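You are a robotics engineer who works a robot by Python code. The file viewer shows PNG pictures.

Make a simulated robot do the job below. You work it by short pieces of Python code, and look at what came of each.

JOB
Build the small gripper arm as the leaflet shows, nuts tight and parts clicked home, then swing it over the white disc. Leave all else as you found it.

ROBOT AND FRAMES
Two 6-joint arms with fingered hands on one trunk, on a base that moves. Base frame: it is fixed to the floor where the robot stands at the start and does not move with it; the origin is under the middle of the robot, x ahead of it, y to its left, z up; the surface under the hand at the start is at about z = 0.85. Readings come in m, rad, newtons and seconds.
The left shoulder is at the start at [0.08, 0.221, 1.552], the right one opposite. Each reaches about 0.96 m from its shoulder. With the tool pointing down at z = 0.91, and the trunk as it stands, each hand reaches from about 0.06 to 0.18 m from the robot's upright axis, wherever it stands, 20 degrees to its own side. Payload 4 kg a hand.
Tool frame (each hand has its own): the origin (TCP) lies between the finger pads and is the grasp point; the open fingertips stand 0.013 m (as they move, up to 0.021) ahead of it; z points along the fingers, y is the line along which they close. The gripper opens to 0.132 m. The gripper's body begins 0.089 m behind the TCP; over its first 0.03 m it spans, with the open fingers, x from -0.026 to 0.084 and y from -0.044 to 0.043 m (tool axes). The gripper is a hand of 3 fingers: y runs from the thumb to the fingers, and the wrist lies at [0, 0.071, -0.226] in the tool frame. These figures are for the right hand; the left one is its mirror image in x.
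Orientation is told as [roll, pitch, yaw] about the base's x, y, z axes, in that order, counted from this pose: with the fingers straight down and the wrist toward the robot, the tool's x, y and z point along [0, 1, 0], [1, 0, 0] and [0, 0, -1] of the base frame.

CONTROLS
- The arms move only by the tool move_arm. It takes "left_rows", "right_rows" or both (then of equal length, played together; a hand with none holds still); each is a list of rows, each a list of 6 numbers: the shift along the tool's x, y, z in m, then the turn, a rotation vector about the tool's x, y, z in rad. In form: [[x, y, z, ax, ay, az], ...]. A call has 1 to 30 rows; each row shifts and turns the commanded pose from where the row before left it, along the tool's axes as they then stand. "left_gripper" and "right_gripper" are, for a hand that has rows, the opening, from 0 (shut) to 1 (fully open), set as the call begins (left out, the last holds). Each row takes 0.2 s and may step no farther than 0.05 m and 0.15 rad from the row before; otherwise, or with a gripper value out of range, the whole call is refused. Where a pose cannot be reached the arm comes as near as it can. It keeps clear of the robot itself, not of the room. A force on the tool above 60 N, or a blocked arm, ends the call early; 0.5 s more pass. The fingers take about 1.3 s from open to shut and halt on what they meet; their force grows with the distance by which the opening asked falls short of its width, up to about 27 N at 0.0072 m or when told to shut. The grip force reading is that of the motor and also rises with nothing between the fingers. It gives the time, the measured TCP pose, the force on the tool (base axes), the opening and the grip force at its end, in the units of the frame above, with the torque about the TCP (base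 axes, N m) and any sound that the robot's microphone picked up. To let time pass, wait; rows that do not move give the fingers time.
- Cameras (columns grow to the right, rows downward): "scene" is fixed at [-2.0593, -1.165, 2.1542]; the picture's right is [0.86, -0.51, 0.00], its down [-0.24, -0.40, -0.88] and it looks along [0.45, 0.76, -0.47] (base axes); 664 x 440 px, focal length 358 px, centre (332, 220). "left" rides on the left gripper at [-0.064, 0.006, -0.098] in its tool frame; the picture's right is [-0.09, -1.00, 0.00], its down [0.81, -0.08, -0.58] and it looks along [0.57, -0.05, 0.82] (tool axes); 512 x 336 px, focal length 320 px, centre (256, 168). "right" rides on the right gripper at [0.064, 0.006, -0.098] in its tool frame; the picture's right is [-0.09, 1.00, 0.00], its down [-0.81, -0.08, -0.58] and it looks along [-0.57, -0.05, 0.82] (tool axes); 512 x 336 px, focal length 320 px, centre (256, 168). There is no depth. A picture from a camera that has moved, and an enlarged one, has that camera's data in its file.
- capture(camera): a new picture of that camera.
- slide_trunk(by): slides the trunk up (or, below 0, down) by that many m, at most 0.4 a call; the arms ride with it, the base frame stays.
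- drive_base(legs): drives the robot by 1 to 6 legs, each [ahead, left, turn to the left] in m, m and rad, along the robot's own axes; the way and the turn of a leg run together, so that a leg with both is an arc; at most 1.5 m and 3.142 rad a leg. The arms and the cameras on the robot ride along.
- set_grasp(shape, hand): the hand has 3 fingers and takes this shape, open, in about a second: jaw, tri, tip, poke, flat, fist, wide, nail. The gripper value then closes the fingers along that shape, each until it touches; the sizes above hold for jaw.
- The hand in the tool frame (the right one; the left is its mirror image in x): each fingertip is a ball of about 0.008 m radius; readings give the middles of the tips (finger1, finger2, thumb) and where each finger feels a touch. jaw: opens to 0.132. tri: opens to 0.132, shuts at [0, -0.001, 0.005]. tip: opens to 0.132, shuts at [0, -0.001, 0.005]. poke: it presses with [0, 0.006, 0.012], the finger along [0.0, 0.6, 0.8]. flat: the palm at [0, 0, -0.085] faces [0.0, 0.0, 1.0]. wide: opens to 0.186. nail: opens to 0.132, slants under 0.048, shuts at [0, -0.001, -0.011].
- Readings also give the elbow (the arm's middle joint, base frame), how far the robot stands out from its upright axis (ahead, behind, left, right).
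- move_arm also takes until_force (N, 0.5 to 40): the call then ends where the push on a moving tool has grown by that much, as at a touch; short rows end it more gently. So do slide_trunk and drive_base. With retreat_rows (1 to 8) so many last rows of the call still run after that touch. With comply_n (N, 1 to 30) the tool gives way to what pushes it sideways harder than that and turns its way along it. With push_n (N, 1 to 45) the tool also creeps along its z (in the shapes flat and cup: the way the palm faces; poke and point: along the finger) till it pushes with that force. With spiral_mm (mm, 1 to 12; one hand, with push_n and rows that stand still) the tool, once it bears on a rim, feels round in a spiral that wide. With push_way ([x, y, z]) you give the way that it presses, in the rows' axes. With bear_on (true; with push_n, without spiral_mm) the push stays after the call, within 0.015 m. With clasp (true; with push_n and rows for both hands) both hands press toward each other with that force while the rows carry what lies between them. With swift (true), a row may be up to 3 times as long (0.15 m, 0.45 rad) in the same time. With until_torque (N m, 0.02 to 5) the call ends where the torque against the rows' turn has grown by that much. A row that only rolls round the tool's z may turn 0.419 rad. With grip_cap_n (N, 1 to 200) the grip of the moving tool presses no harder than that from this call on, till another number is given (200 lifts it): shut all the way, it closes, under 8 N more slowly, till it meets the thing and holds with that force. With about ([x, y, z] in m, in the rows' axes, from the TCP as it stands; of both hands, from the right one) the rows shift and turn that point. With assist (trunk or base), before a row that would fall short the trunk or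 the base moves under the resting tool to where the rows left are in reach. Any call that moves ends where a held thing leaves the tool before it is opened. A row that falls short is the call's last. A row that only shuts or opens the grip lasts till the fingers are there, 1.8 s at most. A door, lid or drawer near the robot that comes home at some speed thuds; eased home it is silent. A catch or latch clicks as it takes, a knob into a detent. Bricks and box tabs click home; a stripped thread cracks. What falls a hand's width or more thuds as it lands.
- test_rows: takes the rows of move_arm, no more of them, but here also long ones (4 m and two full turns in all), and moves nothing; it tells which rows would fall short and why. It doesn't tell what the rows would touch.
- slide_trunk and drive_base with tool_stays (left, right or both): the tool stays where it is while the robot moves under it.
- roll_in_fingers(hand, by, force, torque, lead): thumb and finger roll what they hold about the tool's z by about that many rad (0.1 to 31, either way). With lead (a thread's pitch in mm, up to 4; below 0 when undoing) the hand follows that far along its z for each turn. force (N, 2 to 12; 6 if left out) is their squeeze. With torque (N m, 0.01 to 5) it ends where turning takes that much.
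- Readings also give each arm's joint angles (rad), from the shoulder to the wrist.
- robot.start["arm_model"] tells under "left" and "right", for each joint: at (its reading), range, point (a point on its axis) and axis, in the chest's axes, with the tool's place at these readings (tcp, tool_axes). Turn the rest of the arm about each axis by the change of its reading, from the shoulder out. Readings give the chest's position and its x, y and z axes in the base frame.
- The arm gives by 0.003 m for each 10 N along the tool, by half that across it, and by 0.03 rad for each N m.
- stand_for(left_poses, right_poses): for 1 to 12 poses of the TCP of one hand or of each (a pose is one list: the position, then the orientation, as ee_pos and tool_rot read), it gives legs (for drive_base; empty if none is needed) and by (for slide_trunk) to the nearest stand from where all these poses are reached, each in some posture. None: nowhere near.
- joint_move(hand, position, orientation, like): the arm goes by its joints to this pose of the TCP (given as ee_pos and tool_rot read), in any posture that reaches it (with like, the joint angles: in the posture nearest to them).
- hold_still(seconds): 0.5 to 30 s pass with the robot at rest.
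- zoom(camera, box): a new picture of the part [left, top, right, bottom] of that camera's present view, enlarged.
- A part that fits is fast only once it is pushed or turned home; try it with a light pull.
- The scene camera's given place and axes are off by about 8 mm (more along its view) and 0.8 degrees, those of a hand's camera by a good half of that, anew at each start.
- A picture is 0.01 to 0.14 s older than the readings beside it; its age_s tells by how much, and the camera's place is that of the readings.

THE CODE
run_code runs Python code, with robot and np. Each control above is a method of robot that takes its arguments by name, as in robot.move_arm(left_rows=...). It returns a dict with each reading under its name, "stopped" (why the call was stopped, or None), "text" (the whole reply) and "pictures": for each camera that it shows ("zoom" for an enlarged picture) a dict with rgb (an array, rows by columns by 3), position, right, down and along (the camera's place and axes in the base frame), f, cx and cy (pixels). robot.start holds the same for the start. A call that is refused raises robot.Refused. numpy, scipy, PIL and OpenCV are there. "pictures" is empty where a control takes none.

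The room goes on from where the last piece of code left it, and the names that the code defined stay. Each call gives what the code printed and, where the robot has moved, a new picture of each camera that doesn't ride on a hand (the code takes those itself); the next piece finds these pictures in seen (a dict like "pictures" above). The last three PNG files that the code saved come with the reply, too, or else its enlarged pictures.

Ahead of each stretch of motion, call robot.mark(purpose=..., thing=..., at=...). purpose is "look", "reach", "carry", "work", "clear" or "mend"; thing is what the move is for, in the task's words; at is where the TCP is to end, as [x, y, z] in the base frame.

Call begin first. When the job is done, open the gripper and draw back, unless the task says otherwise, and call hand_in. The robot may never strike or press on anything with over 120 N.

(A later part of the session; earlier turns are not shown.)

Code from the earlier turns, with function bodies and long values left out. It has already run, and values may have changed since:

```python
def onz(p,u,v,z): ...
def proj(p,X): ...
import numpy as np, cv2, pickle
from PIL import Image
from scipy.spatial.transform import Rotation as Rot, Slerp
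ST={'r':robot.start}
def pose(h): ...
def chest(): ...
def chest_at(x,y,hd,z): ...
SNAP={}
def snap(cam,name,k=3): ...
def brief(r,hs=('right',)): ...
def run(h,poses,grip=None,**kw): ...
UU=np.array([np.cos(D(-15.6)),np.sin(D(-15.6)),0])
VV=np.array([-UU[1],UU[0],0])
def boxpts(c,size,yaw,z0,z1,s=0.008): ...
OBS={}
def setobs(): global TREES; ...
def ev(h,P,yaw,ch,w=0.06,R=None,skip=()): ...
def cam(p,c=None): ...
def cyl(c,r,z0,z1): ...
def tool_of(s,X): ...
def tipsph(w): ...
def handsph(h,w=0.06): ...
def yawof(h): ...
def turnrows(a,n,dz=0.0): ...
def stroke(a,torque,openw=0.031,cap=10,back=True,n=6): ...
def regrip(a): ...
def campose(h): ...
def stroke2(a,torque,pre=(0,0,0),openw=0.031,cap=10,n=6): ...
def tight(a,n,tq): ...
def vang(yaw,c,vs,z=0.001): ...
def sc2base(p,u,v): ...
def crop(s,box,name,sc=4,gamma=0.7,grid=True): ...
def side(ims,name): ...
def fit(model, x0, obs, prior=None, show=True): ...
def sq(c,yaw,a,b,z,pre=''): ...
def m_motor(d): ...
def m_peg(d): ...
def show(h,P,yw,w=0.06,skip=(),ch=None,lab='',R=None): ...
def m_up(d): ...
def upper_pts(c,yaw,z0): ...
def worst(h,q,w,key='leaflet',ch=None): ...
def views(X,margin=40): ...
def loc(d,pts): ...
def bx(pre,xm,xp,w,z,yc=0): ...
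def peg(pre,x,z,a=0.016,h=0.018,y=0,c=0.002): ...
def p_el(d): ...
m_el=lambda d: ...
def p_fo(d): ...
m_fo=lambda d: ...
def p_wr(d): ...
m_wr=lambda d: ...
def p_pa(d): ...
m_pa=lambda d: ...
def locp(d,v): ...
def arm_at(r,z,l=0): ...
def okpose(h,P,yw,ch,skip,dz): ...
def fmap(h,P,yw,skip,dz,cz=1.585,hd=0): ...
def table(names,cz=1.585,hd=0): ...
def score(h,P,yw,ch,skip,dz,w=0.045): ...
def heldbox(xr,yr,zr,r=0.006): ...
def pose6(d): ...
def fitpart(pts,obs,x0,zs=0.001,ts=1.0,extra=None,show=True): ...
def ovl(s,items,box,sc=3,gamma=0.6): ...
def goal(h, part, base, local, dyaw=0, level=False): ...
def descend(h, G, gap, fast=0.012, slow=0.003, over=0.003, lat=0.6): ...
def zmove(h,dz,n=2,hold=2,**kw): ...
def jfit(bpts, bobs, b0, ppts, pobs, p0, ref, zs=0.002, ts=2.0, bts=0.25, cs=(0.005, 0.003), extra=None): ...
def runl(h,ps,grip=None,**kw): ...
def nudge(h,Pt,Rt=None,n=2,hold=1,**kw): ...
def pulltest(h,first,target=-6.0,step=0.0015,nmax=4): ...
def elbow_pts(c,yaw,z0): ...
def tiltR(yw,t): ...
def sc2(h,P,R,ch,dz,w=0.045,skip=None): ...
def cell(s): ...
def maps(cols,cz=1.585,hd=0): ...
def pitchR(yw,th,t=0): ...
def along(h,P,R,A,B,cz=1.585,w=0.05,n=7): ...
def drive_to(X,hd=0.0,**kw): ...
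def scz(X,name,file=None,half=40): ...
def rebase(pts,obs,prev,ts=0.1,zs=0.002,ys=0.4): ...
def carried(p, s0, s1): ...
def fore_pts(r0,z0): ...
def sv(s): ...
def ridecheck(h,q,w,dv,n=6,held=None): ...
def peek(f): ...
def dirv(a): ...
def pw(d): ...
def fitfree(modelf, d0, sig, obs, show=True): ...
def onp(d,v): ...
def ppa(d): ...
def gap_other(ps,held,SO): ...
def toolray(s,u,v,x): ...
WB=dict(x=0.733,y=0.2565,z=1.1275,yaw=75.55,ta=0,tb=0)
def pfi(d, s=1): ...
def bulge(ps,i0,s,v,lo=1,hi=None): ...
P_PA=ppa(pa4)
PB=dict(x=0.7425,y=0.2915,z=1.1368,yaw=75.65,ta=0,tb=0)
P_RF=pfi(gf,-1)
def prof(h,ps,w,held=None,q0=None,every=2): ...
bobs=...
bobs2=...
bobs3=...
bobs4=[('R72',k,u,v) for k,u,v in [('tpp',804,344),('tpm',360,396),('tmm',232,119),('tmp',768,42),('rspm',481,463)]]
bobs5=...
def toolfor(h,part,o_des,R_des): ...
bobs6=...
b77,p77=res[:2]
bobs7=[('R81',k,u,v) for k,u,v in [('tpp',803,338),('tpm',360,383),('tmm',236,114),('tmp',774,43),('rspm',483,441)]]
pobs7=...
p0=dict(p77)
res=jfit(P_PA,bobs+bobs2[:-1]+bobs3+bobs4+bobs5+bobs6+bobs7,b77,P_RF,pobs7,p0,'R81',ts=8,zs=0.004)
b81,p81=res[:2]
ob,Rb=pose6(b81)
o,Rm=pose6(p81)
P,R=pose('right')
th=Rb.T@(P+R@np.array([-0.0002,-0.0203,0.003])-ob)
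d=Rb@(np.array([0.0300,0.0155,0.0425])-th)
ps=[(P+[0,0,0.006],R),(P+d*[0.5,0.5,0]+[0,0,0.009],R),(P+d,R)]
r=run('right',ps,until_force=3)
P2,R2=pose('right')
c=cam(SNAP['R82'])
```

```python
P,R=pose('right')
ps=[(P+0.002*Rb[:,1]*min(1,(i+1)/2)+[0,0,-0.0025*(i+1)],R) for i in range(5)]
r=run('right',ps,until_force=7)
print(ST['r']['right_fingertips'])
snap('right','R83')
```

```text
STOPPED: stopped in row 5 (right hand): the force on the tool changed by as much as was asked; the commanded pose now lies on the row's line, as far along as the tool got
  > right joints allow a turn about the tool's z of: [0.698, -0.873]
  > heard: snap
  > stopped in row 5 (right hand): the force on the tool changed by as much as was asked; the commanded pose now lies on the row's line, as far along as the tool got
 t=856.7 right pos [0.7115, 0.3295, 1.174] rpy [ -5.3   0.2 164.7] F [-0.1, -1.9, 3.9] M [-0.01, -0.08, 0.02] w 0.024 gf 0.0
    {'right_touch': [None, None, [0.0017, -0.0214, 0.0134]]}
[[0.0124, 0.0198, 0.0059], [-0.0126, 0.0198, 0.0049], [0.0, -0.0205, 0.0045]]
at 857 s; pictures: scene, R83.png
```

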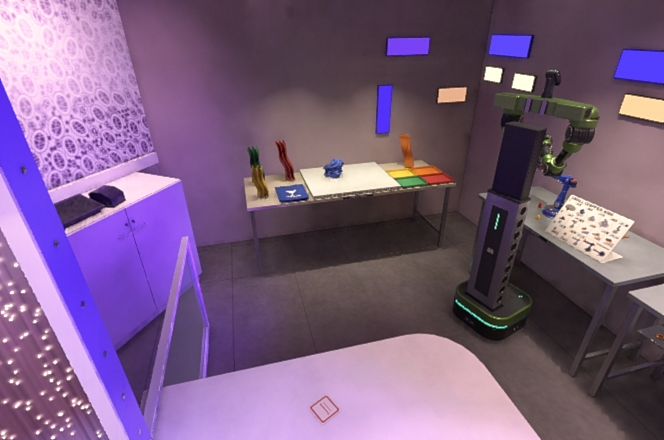

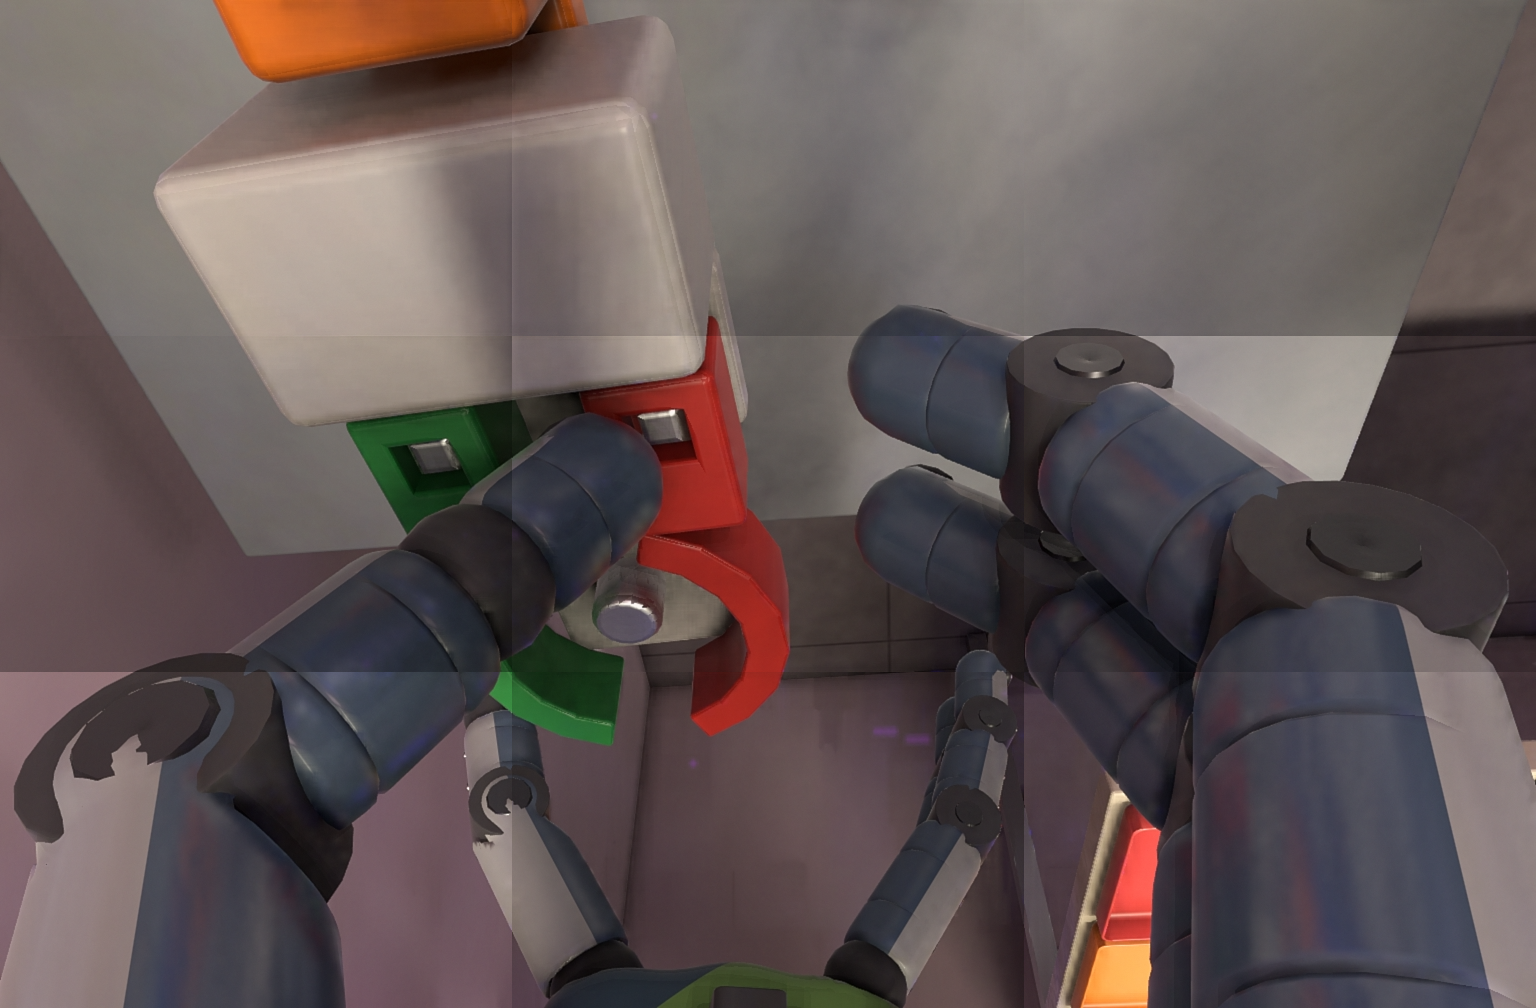

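```python
crop('R83',(330,360,780,560),'a.png',sc=3.4,gamma=0.7)
crop('R83',(480,520,820,770),'b.png',sc=3.6,gamma=0.7)
```

```text
at 857 s; pictures: a.png, b.png
```

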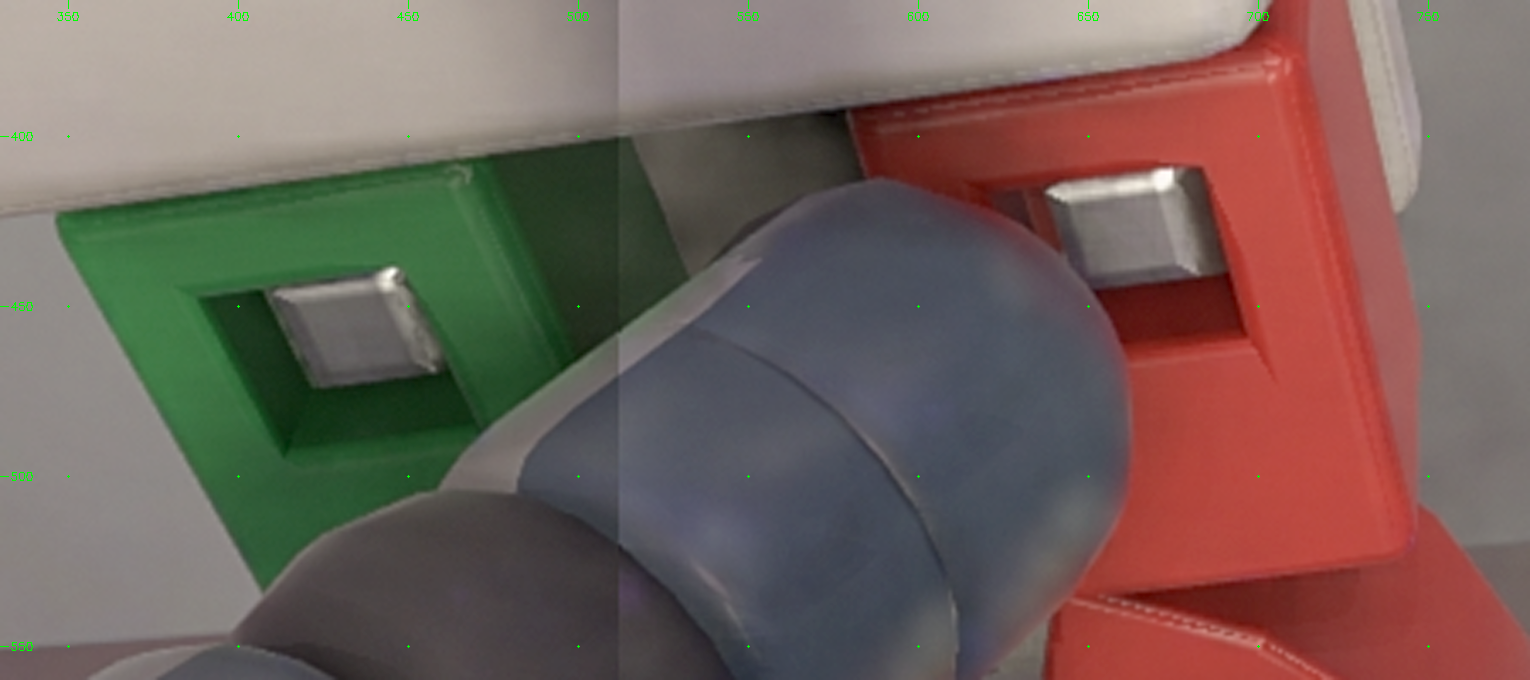

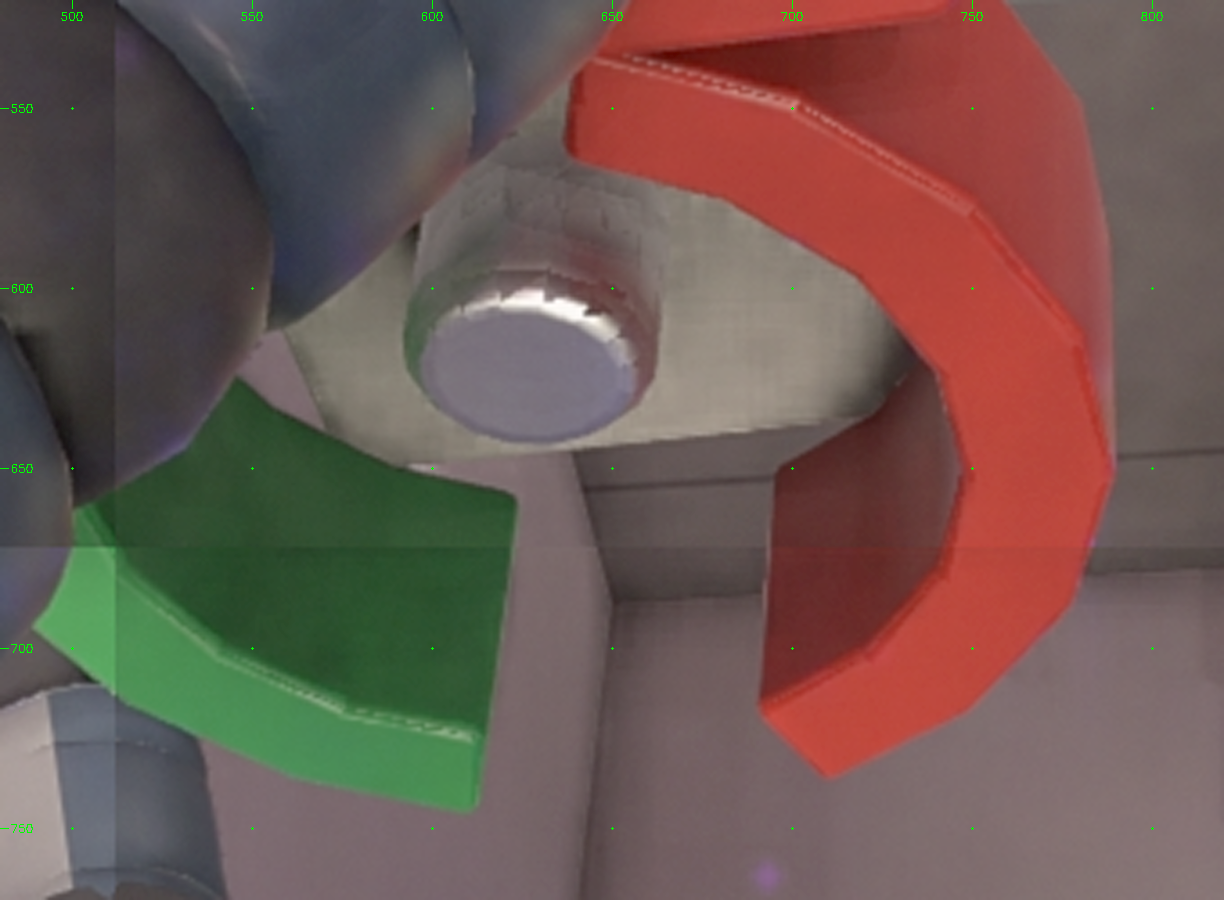

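```python
for nm,X in [('can',(0.72,-0.64,0.88)),('lid',(0.63,-0.197,0.86)),('white',(0.541,0.014,0.86)),('yellow',(0.50,0.142,0.86))]:
    print(nm,views(np.array(X)))
def tiles(items,name,half=110,sc=2.2):
    ims=[]
    for s,X in items:
        u,v=proj(cam(SNAP[s]),np.array(X)); H,W=SNAP[s]['rgb'].shape[:2]
        x0=int(np.clip(u-half,0,W-2*half)); y0=int(np.clip(v-half,0,H-2*half))
        crop(s,(x0,y0,x0+2*half,y0+2*half),'t.png',sc=sc,gamma=0.75); ims.append(Image.open('t.png').copy())
    w,h=ims[0].size; nc=min(3,len(ims)); nr=(len(ims)+nc-1)//nc
    M=Image.new('RGB',(w*nc,h*nr))
    for i,im in enumerate(ims): M.paste(im,(w*(i%nc),h*(i//nc)))
    M.save(name)
cX=(0.72,-0.64,0.88); lX=(0.63,-0.197,0.86)
tiles([('R1',cX),('R2',cX),('R20',cX),('R0',lX),('R16',lX),('R11',lX)],'a.png',half=110)
```

```text
can [('R1', 417, 548, np.float64(0.38)), ('R2', 406, 538, np.float64(0.38)), ('R3', 49, 763, np.float64(0.19)), ('R20', 668, 904, np.float64(0.48))]
lid [('R0', 644, 315, np.float64(0.32)), ('L1', 1321, 706, np.float64(0.54)), ('S0', 855, 423, np.float64(1.04)), ('SL', 702, 488, np.float64(0.59)), ('R11', 799, 859, np.float64(0.28)), ('L7', 953, 952, np.float64(0.59)), ('L8', 951, 947, np.float64(0.59)), ('L9', 954, 946, np.float64(0.59)), ('L10', 954, 945, np.float64(0.59)), ('L11', 953, 948, np.float64(0.59))]
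white [('L1', 923, 843, np.float64(0.53)), ('L2', 624, 866, np.float64(0.54)), ('S0', 605, 362, np.float64(1.09)), ('SL', 257, 380, np.float64(0.61)), ('L3', 616, 868, np.float64(0.54)), ('L4', 616, 868, np.float64(0.54)), ('L5', 617, 864, np.float64(0.55)), ('L6', 616, 865, np.float64(0.55)), ('L7', 650, 779, np.float64(0.5)), ('L8', 648, 773, np.float64(0.5)), ('L9', 651, 772, np.float64(0.5)), ('L10', 652, 772, np.float64(0.5)), ('L11', 651, 774, np.float64(0.5))]
yellow [('L1', 676, 904, np.float64(0.53)), ('L2', 419, 741, np.float64(0.48)), ('St', 265, 726, np.float64(0.29)), ('S0', 472, 325, np.float64(1.13)), ('L3', 411, 744, np.float64(0.49)), ('L4', 411, 744, np.float64(0.49)), ('L5', 413, 740, np.float64(0.49)), ('L6', 413, 740, np.float64(0.49)), ('L7', 429, 631, np.float64(0.44)), ('L8', 427, 624, np.float64(0.44)), ('L9', 430, 623, np.float64(0.44)), ('L10', 432, 622, np.float64(0.44)), ('L11', 430, 625, np.float64(0.44))]
at 857 s; pictures: t.png, a.png
```

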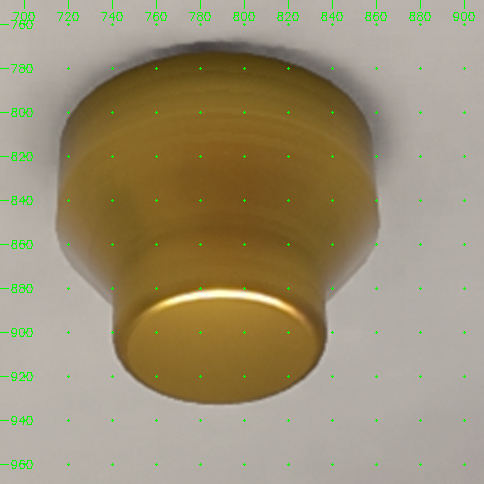

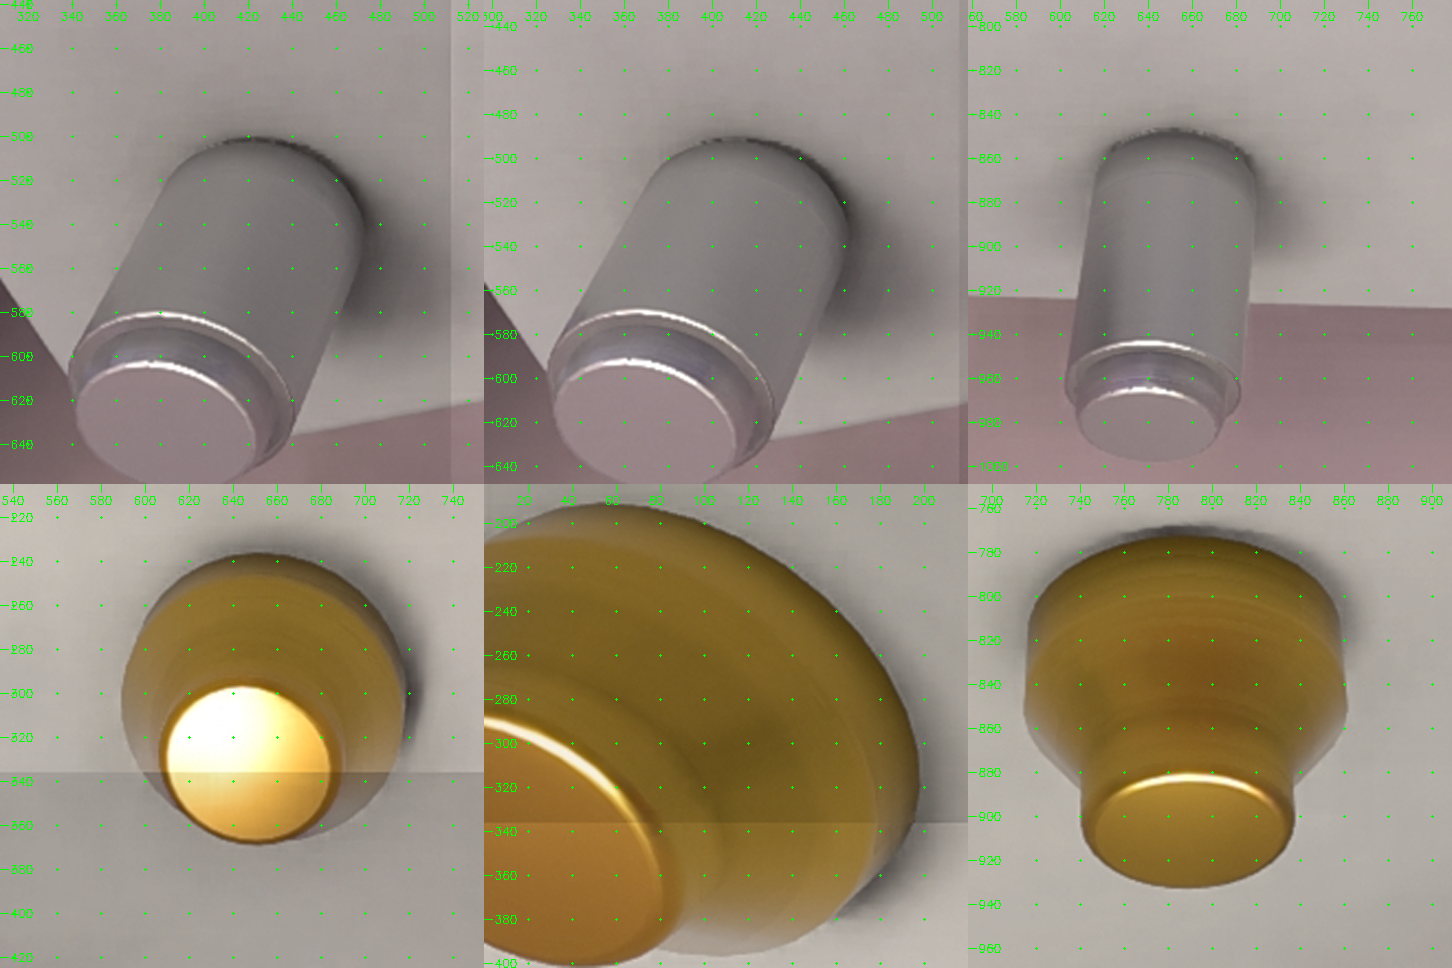

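```python
wX=(0.541,0.014,0.86); yX=(0.50,0.142,0.86)
tiles([('L1',wX),('L2',wX),('L11',wX),('L1',yX),('L2',yX),('L11',yX)],'a.png',half=50,sc=5)
print([k for k in SNAP])
for k in ('SL','S0','St'): 
    Image.fromarray(SNAP[k]['rgb']).save(k+'_v.png') if k=='xx' else None
im=Image.open('z3.png').crop((0,100,520,440)).resize((1560,1020),Image.LANCZOS); im.save('b.png')
```

```text
['R0', 'L0', 'L1', 'R1', 'L2', 'Su', 'St', 'Sh', 'S0', 'SL', 'R2', 'R3', 'R4', 'R5', 'L3', 'R6', 'L4', 't1', 't2', 'R7', 'R8', 'R9', 'R10', 'R11', 't0', 'R12', 'R13', 'R14', 'R15', 'L5', 'L6', 'R16', 'L7', 'R17', 'R18', 'R19', 'R20', 'R21', 'R22', 'R23', 'L8', 'R24', 'L9', 'L10', 'R25', 'R26', 'R27', 'R28', 'R29', 'S1', 'R30', 'R31', 'L11', 'R32', 'R33', 'L12', 'R34', 'R35', 'R36', 'R37', 'S2', 'R38', 'S3', 'R39', 'R40', 'R41', 'R42', 'R43', 'R44', 'R45', 'R46', 'R47', 'R48', 'R49', 'R50', 'R51', 'R52', 'R53', 'R54', 'R55', 'R56', 'R57', 'R58', 'Z58a', 'R59', 'R60', 'R61', 'R62', 'R63', 'S4', 'R64', 'Z65', 'R65', 'R66', 'R67', 'R68', 'R69', 'R70', 'R71', 'R72', 'Z72', 'S5', 'R73', 'R74', 'R75', 'R76', 'R77', 'R78', 'R79', 'Z79', 'R80', 'R81', 'R82', 'R83']
at 857 s; pictures: t.png, a.png, b.png
```

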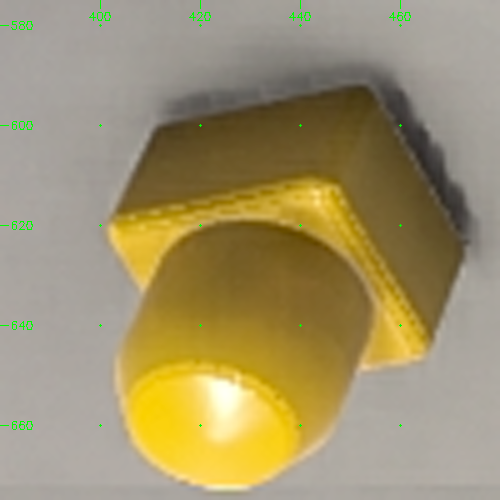

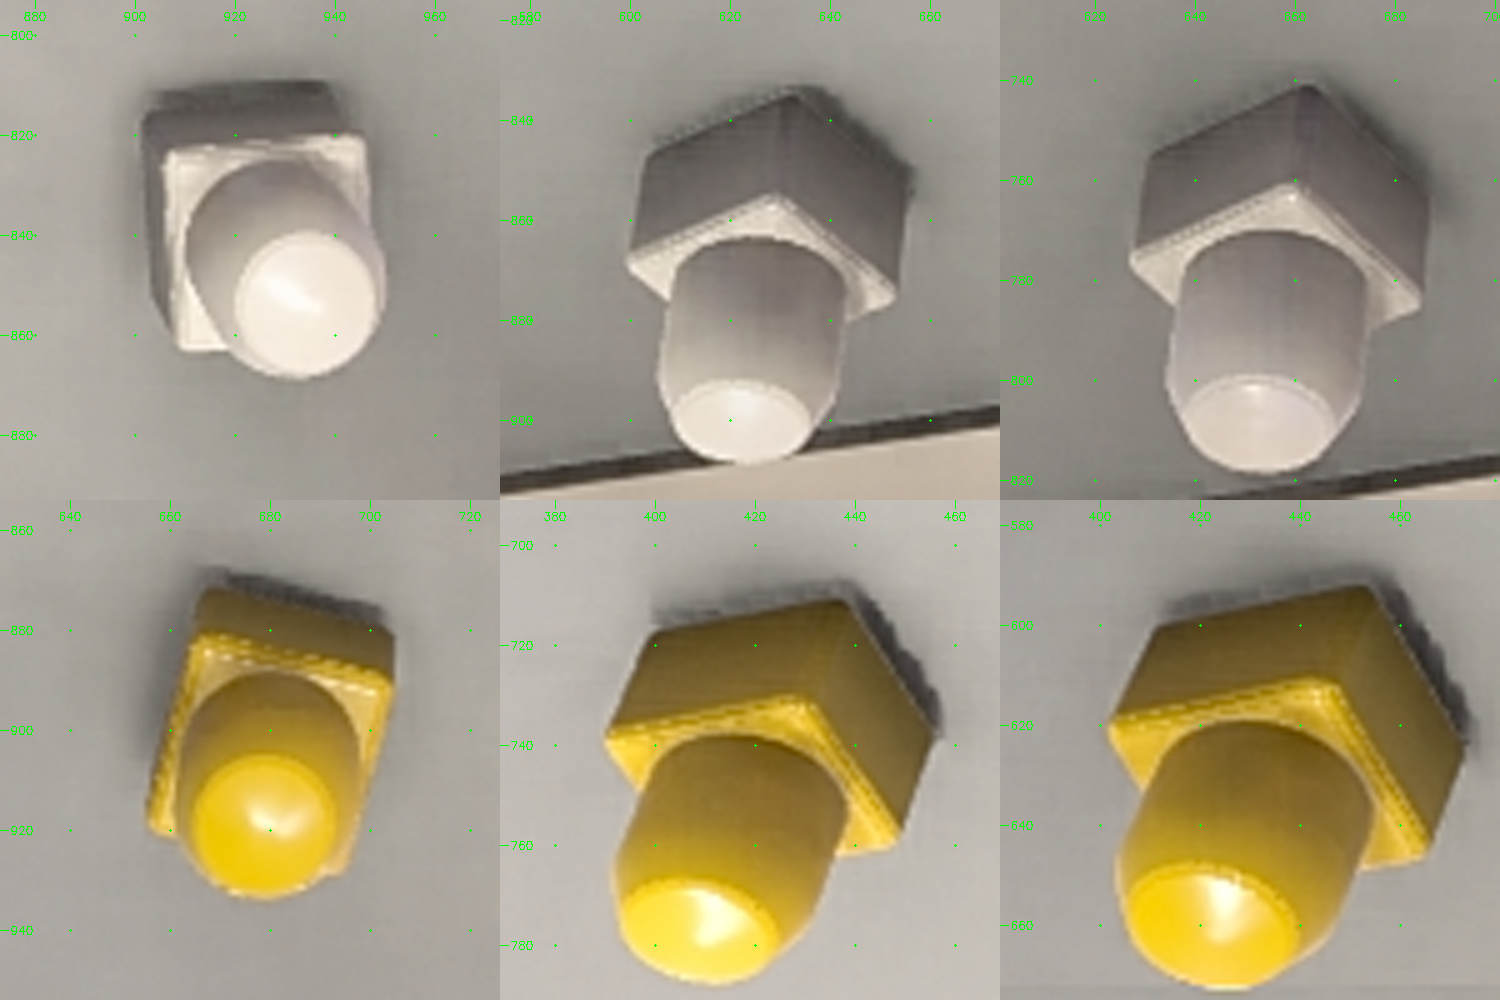

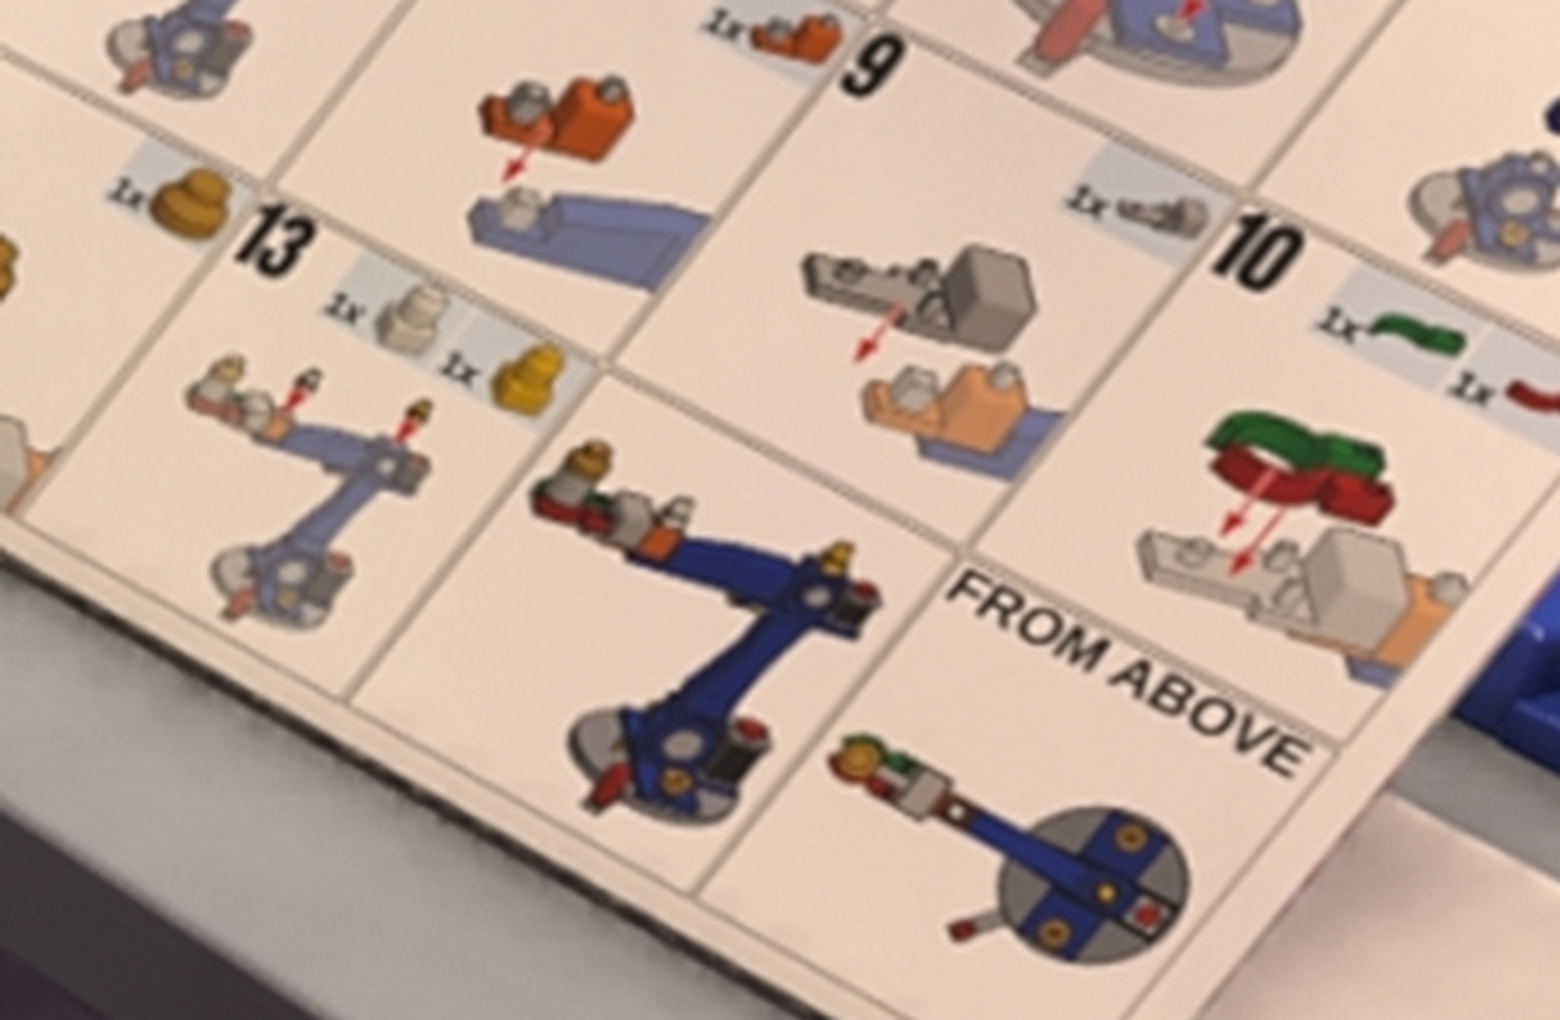

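```python
from scipy.optimize import least_squares
def projN(c,X):
    d=X-np.array(c['position']); z=d@np.array(c['along'])
    return np.c_[c['cx']+c['f']*(d@np.array(c['right']))/z, c['cy']+c['f']*(d@np.array(c['down']))/z]
TH=np.linspace(0,2*np.pi,121)
def circ(d,r,z,x=0,y=0):
    o,Rm=pose6({'yaw':0,**d}); return o+np.c_[x+r*np.cos(TH),y+r*np.sin(TH),np.full_like(TH,z)]@Rm.T
def polydist(Q,p):
    a=Q[:-1]; b=Q[1:]; ab=b-a; t=np.clip(((p-a)*ab).sum(1)/((ab**2).sum(1)+1e-12),0,1); e=p-(a+t[:,None]*ab)
    n=np.linalg.norm(e,axis=1); i=n.argmin(); s=np.sign(ab[i,0]*e[i,1]-ab[i,1]*e[i,0]); return n[i]*s
def raydir(c,u,v):
    d=np.array(c['along'])+np.array(c['right'])*(u-c['cx'])/c['f']+np.array(c['down'])*(v-c['cy'])/c['f']; return d/np.linalg.norm(d)
def fitrev(circles,d0,sig,obs,show=True):
    # circles(d)-> {name:(r,z)}; obs (snap,name,u,v); name 'side:<circle>' = silhouette of the cylinder of that radius
    ks=list(sig); cams={s:cam(SNAP[s]) for s in {o[0] for o in obs}}
    def mk(v): d=dict(d0); d.update({k:d0.get(k,0)+v[i]*sig[k] for i,k in enumerate(ks)}); return d
    def rs(v):
        d=mk(v); C=circles(d); out=[]; o,Rm=pose6({'yaw':0,**d}); cache={}
        for s,k,u,w in obs:
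            c=cams[s]
            if k.startswith('side:'):
                rd=raydir(c,u,w); n=np.cross(rd,Rm[:,2]); n/=np.linalg.norm(n); oo=o+Rm[:,2]*C[k[5:]][1]-np.array(c['position'])
                out.append((abs(oo@n)-C[k[5:]][0])*c['f']/(oo@np.array(c['along']))/1.0)
            else:
                if (s,k) not in cache: cache[s,k]=projN(c,circ(d,*C[k]))
                out.append(polydist(cache[s,k],np.array([u,w],float))/1.0)
        return np.r_[out,v]
    r_=least_squares(rs,np.zeros(len(ks)),loss='soft_l1',f_scale=2.0,diff_step=None,x_scale=1.0)
    d=mk(r_.x); sd=np.sqrt(np.diag(np.linalg.pinv(r_.jac.T@r_.jac)))
    if show:
        print({k:'%.4f(%.4f)'%(d[k],sd[i]*sig[k]) for i,k in enumerate(ks)}); print('  res',np.round(r_.fun[:len(obs)],1))
    return d
def ccan(d): return {'b':(d['r1'],0),'s':(d['r1'],d['z1']),'t':(d['r2'],d['z2'])}
ob_=[('R1','t',342,623),('R1','t',376,601),('R1','t',423,638),('R1','s',338,603),('R1','s',378,579),('R1','s',440,622),('R1','b',425,501),('R1','b',472,545),('R1','b',390,513),('R1','side:s',360,563),('R1','side:s',457,590),
     ('R20','t',607,980),('R20','t',640,964),('R20','t',672,982),('R20','t',640,998),('R20','s',602,963),('R20','s',640,942),('R20','s',682,965),('R20','b',652,846),('R20','side:s',611,900),('R20','side:s',686,915)]
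CAN=fitrev(ccan,dict(x=0.72,y=-0.65,z=0.85,ta=0,tb=0,r1=0.018,z1=0.06,r2=0.015,z2=0.07),dict(x=.02,y=.02,z=.001,r1=.005,z1=.02,r2=.005,z2=.02),ob_)
def clid(d): return {'b':(d['r1'],0),'s':(d['r1'],d['z1']),'t':(d['r2'],d['z2'])}
ob_=[('R11','b',790,772),('R11','b',730,788),('R11','b',848,790),('R11','s',714,849),('R11','s',861,850),('R11','s',790,800),('R11','t',740,902),('R11','t',838,902),('R11','t',789,932),('R11','t',790,879),('R11','side:t',740,892),('R11','side:t',837,892),
     ('R0','b',652,236),('R0','s',589,305),('R0','s',718,308),('R0','s',652,246),('R0','t',606,331),('R0','t',689,333),('R0','t',648,369),('R0','t',645,294)]
LID=fitrev(clid,dict(x=0.63,y=-0.197,z=0.85,ta=0,tb=0,r1=0.021,z1=0.015,r2=0.013,z2=0.04),dict(x=.02,y=.02,z=.001,r1=.005,z1=.01,r2=.005,z2=.02),ob_)
def plamp(d): return {**bx('t',-d['a']/2,d['a']/2,d['a'],d['h']),**bx('b',-d['a']/2,d['a']/2,d['a'],0),'cap':(0,0,d['hc'])}
for s,pts in [('L1',[(906,822),(946,819),(908,863)]),('L2',[(599,868),(628,855),(653,875)]),('L11',[(626,776),(659,761),(686,784)])]:
    print('white',s,[np.round(onz(cam(SNAP[s]),u,v,0.865)[:2],4).tolist() for u,v in pts])
for s,pts in [('L1',[(664,881),(705,889),(655,920),(695,929)]),('L2',[(390,738),(431,730),(450,760)]),('L11',[(401,619),(446,611),(466,646)])]:
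    print('yellow',s,[np.round(onz(cam(SNAP[s]),u,v,0.865)[:2],4).tolist() for u,v in pts])
```

```text
{'x': '0.7302(0.0003)', 'y': '-0.6539(0.0003)', 'z': '0.8519(0.0005)', 'r1': '0.0187(0.0001)', 'z1': '0.0501(0.0006)', 'r2': '0.0149(0.0002)', 'z2': '0.0584(0.0006)'}
  res [-1.3  2.1 -0.6  0.9  1.  -0.  -0.4 -1.6 -1.7 -0.1  0.5  0.8 -0.3 -0.3  1.1  0.3 -0.4  0.3  0.1 -0.1  0.6]
{'x': '0.6334(0.0002)', 'y': '-0.1950(0.0001)', 'z': '0.8482(0.0003)', 'r1': '0.0206(0.0002)', 'z1': '0.0097(0.0004)', 'r2': '0.0129(0.0001)', 'z2': '0.0277(0.0004)'}
  res [-0.6  1.8  0.9  0.8 -1.   0.7  1.8 -0.  -2.2 -0.5  1.5 -0.6 -2.8  1.6 -0.3 -1.8  0.8 -1.2  1.3 -3. ]
white L1 [[0.5533, 0.0256], [0.5563, 0.0045], [0.5317, 0.0226]]
white L2 [[0.532, 0.0243], [0.5519, 0.0279], [0.5554, 0.0069]]
white L11 [[0.5327, 0.0235], [0.5529, 0.0267], [0.557, 0.0061]]
yellow L1 [[0.5138, 0.1494], [0.511, 0.1278], [0.4932, 0.1523], [0.4898, 0.1312]]
yellow L2 [[0.4935, 0.154], [0.5147, 0.1506], [0.5103, 0.1292]]
yellow L11 [[0.4948, 0.1536], [0.5153, 0.1495], [0.5113, 0.1288]]
at 857 s; pictures: none, as the robot has not moved
```

```python
OBS['red2']=np.vstack([boxpts(onp(PB,(0.035,0.0163,0))[:2],(0.026,0.0174),75.6,1.143,1.159,0.005)]+[np.array([onp(PB,(0.0723+0.024*np.cos(a),0.024*np.sin(a),z)) for a in np.linspace(0.35,2.8,12) for z in (0.008,0.015,0.0215)])])
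OBS['can']=cyl((CAN['x'],CAN['y']),0.0187,0.85,0.91); OBS['lid']=cyl((LID['x'],LID['y']),0.02,0.85,0.88)
WL=dict(x=0.5443,y=0.0145,z=0.85,yaw=9.0); YL=dict(x=0.5025,y=0.1405,z=0.85,yaw=-10.0)
OBS['wl']=cyl((WL['x'],WL['y']),0.013,0.85,0.885); OBS['yl']=cyl((YL['x'],YL['y']),0.013,0.85,0.885); setobs()
PC=np.array([CAN['x'],CAN['y'],0.892]); QC=onp(PB,(0.0723,0,0.007+0.042))
PL=np.array([LID['x'],LID['y'],0.878]); QL=onp(PB,(0.0723,0,0.007+0.051+0.028))
PWl=np.array([WL['x'],WL['y'],0.872]); QWl=onp(WB,(0,0,0.035+0.022))
PYl=np.array([YL['x'],YL['y'],0.872]); QYl=np.array([0.6915,0.0985,1.164+0.022])
T_=[('can',PC,0.055,('can',)),('Qcan',QC,0.04,('palm2','red2','green2')),('lid',PL,0.045,('lid',)),('Qlid',QL,0.03,()),('wl',PWl,0.04,('wl',)),('Qwl',QWl,0.02,('wrist2','palm2')),('yl',PYl,0.04,('yl',)),('Qyl',QYl,0.02,('elbow',))]
def scan(h,P_,w_,sk,ch,yaws=range(-180,180,15),dz=0.045):
    out=[]
    for yw in yaws:
        o=ev(h,P_,yw,ch,w=w_,skip=tuple(sk)+('table',)); o2=ev(h,P_+[0,0,dz],yw,ch,w=w_,skip=tuple(sk)+('table',)) if o is not None else None
        if o is None or o2 is None: continue
        m=min(o[0],o2[0]); c_=min(o[1][0],o2[1][0])
        if m>0.08 and c_>0.012: out.append((yw,m,c_))
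    return out
import time; t0=time.time()
for (u,v) in [(0.1336,0.185),(0.22,0.1),(0.28,0.16),(0.28,0.05),(0.2,0.0)]:
    X=u*UU+v*VV; ch=chest_at(X[0],X[1],0,1.585); print('== u,v',u,v)
    for n_,P_,w_,sk in T_:
        s=''
        for h in ('right','left'):
            o=scan(h,P_,w_,sk,ch); s+='  %s: '%h[0]+(' '.join('%d'%y for y,_,_ in o)+' (c%.3f)'%max(c_ for _,_,c_ in o) if o else '--')
        print('%5s'%n_,s)
print(time.time()-t0)
```

```text
== u,v 0.1336 0.185
  can   r: --  l: --
 Qcan   r: -180 -165 -120 -105 -90 -75 -60 -45 120 135 150 165 (c0.059)  l: -150 -135 -120 120 135 150 (c0.059)
  lid   r: --  l: --
 Qlid   r: -180 -165 -120 -105 -90 -75 -60 135 150 165 (c0.051)  l: -150 -135 135 150 (c0.051)
   wl   r: 90 150 (c0.017)  l: 45 60 75 90 105 120 150 (c0.019)
  Qwl   r: -180 -165 -120 -105 -90 -75 150 165 (c0.028)  l: -165 -150 -135 120 135 150 (c0.028)
   yl   r: -180 -165 -150 -120 -105 -90 -75 -60 -45 -30 105 120 135 150 165 (c0.072)  l: -180 -165 -150 -135 -120 -105 30 45 60 75 90 105 120 150 165 (c0.064)
  Qyl   r: -180 -135 -120 -105 150 165 (c0.023)  l: -180 -165 -150 90 105 120 165 (c0.022)
== u,v 0.22 0.1
  can   r: --  l: --
 Qcan   r: -180 -165 -150 -105 -90 -75 -60 -45 150 165 (c0.059)  l: -150 -135 -120 150 165 (c0.059)
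  lid   r: --  l: 60 (c0.026)
 Qlid   r: -180 -165 -150 -105 -90 -75 -60 -45 150 165 (c0.051)  l: -135 165 (c0.051)
   wl   r: 150 (c0.013)  l: 45 60 75 90 105 120 150 (c0.019)
  Qwl   r: -180 -165 -150 -105 -90 -75 -60 150 165 (c0.028)  l: -150 -135 135 150 (c0.028)
   yl   r: -180 -165 -150 -135 -105 -90 0 120 135 150 165 (c0.072)  l: -180 -165 -150 -135 -120 -105 30 45 60 75 90 105 120 135 165 (c0.064)
  Qyl   r: -180 -165 -120 -105 -90 165 (c0.022)  l: -180 -165 120 135 (c0.022)
== u,v 0.28 0.16
  can   r: 105 135 150 (c0.048)  l: --
 Qcan   r: -180 -165 -150 -105 -90 -75 -60 -45 150 165 (c0.059)  l: -150 -135 150 165 (c0.059)
  lid   r: --  l: 45 60 75 (c0.044)
 Qlid   r: -180 -165 -150 -105 -90 -75 -60 165 (c0.051)  l: --
   wl   r: 150 (c0.013)  l: 45 60 75 90 105 150 (c0.019)
  Qwl   r: -180 -165 -150 -105 -90 -75 165 (c0.026)  l: -150 135 150 (c0.028)
   yl   r: -180 -165 -150 -135 -120 135 150 165 (c0.054)  l: -180 -165 -150 -135 -120 15 30 45 60 75 90 105 135 150 165 (c0.064)
  Qyl   r: -180 -165 -120 -105 (c0.021)  l: -180 105 120 165 (c0.022)
== u,v 0.28 0.05
  can   r: -180 -165 -150 60 75 90 105 120 150 165 (c0.049)  l: --
 Qcan   r: -180 -165 -150 -135 -105 -90 -75 -60 (c0.046)  l: -180 -135 -120 165 (c0.053)
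  lid   r: --  l: -105 -15 0 15 30 (c0.041)
 Qlid   r: -180 -165 -150 -135 -105 -90 -75 -60 165 (c0.051)  l: -180 -135 (c0.050)
   wl   r: --  l: 45 60 75 90 105 120 150 (c0.019)
  Qwl   r: -180 -165 -150 -105 -90 -75 -60 -45 150 165 (c0.028)  l: -150 -135 150 165 (c0.028)
   yl   r: -180 -165 -150 -135 -120 135 150 165 (c0.064)  l: -180 -165 -150 -135 -120 -105 -90 45 60 75 90 105 120 135 150 165 (c0.064)
  Qyl   r: -180 -165 -150 -105 -90 -75 (c0.021)  l: -165 135 (c0.022)
== u,v 0.2 0.0
  can   r: -180 90 105 120 150 165 (c0.049)  l: --
 Qcan   r: --  l: -180 -135 -120 -105 150 165 (c0.059)
  lid   r: --  l: 30 45 (c0.033)
 Qlid   r: --  l: -180 -135 -120 -105 150 165 (c0.051)
   wl   r: 150 (c0.013)  l: 45 60 75 90 105 120 (c0.019)
  Qwl   r: -180 -165 -150 -105 -90 -75 -60 -45 150 165 (c0.028)  l: -150 -135 -120 135 150 165 (c0.028)
   yl   r: -180 -165 -150 -135 -105 -90 -15 0 15 30 105 120 135 150 165 (c0.072)  l: -180 -165 -150 -135 -120 -105 -90 -75 60 75 90 105 120 135 150 165 (c0.064)
  Qyl   r: -180 -165 -120 -105 -90 -75 150 165 (c0.023)  l: -165 -150 135 150 (c0.023)
71.4198911190033
at 857 s; pictures: none, as the robot has not moved
```

```python
import inspect
import dis
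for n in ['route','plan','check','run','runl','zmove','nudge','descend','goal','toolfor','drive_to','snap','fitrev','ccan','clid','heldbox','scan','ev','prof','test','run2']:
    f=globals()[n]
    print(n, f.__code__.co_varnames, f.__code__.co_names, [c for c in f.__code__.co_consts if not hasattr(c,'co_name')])
print(pose('right'),pose('left'),chest())
r=robot.capture(camera='scene')
from PIL import Image
Image.fromarray(r['pictures']['scene']['rgb']).resize((1328,880),Image.LANCZOS).save('sc.png')
```

```text
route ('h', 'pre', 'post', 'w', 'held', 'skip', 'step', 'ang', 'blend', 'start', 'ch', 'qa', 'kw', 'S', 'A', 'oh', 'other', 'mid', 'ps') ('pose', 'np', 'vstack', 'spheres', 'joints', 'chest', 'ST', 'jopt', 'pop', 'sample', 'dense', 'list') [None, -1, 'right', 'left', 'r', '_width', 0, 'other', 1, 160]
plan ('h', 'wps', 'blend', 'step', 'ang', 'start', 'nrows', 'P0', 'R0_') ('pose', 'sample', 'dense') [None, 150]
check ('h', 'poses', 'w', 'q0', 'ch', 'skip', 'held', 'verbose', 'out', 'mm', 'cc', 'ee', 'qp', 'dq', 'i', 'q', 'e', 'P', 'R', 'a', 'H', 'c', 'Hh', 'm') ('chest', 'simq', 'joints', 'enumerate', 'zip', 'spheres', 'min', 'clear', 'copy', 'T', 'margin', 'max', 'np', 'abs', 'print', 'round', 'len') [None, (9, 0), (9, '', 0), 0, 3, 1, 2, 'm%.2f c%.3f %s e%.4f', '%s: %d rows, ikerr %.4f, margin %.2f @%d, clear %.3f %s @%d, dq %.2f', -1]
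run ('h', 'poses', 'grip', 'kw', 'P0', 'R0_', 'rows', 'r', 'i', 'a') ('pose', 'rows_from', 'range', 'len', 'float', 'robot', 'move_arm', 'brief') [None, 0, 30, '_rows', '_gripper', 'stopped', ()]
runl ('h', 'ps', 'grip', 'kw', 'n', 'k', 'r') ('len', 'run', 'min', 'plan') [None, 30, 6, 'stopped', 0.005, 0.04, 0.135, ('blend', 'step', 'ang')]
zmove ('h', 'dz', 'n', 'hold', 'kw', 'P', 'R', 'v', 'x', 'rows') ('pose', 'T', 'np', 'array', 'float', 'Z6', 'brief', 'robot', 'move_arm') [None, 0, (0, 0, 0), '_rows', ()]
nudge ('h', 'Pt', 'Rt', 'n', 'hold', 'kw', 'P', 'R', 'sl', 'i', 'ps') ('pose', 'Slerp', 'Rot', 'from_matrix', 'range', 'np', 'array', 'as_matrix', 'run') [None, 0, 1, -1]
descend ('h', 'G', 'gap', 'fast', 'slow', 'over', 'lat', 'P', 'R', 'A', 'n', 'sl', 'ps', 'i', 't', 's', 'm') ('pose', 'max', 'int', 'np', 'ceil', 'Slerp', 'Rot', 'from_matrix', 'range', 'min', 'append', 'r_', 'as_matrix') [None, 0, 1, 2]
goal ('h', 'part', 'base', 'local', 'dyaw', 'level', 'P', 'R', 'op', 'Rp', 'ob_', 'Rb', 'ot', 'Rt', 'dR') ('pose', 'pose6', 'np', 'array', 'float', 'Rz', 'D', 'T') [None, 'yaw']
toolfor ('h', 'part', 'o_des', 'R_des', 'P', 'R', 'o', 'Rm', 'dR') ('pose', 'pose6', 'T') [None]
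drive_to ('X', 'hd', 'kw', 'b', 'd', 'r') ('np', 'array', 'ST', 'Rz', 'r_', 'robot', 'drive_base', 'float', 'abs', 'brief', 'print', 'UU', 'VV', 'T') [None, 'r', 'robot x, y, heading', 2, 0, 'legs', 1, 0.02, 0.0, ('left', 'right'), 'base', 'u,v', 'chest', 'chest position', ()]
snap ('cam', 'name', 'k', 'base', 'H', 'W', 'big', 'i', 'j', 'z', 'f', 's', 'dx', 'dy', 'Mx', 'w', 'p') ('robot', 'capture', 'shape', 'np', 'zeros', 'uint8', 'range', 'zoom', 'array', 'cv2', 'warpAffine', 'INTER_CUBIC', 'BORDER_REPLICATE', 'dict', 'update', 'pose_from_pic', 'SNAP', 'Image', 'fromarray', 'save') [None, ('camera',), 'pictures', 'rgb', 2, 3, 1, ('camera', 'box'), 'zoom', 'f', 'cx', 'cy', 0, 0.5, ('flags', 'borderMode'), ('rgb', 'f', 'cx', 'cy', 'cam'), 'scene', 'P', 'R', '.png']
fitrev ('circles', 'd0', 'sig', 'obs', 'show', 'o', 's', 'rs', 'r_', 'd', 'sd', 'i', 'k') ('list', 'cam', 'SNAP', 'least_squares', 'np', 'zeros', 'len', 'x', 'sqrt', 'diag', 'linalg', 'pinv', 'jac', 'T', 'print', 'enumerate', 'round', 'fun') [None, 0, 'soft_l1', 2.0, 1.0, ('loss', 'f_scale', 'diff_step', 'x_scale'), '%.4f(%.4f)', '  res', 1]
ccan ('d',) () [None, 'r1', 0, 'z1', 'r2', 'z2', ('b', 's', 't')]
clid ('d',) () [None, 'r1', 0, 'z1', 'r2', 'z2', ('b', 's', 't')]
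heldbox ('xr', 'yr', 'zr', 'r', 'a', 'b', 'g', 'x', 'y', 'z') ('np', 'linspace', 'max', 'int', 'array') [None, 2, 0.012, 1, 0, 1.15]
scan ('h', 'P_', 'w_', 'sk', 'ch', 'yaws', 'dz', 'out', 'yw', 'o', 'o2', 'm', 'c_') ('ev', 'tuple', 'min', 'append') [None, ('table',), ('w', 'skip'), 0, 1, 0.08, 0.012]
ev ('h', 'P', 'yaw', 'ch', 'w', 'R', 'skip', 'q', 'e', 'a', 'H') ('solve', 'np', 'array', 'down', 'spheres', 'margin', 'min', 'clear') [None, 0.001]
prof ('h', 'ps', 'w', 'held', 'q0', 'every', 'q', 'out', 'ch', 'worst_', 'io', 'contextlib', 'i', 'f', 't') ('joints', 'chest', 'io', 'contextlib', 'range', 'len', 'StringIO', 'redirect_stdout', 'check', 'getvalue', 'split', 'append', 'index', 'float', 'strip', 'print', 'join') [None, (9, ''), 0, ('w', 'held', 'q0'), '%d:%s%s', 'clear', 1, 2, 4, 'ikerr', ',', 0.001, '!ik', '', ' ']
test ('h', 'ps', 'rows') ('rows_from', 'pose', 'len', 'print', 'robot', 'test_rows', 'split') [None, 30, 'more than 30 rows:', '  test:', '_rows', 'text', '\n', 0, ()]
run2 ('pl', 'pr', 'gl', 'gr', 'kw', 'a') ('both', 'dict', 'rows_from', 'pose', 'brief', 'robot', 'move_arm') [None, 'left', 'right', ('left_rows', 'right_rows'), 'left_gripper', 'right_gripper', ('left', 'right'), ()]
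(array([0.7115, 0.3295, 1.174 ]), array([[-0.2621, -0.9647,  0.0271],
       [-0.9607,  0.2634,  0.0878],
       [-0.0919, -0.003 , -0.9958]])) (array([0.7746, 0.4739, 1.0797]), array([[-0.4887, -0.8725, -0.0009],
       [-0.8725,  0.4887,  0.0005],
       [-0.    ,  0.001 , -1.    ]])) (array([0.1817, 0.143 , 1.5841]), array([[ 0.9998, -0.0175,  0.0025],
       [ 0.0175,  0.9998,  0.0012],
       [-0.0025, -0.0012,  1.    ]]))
at 857 s; pictures: sc.png
```

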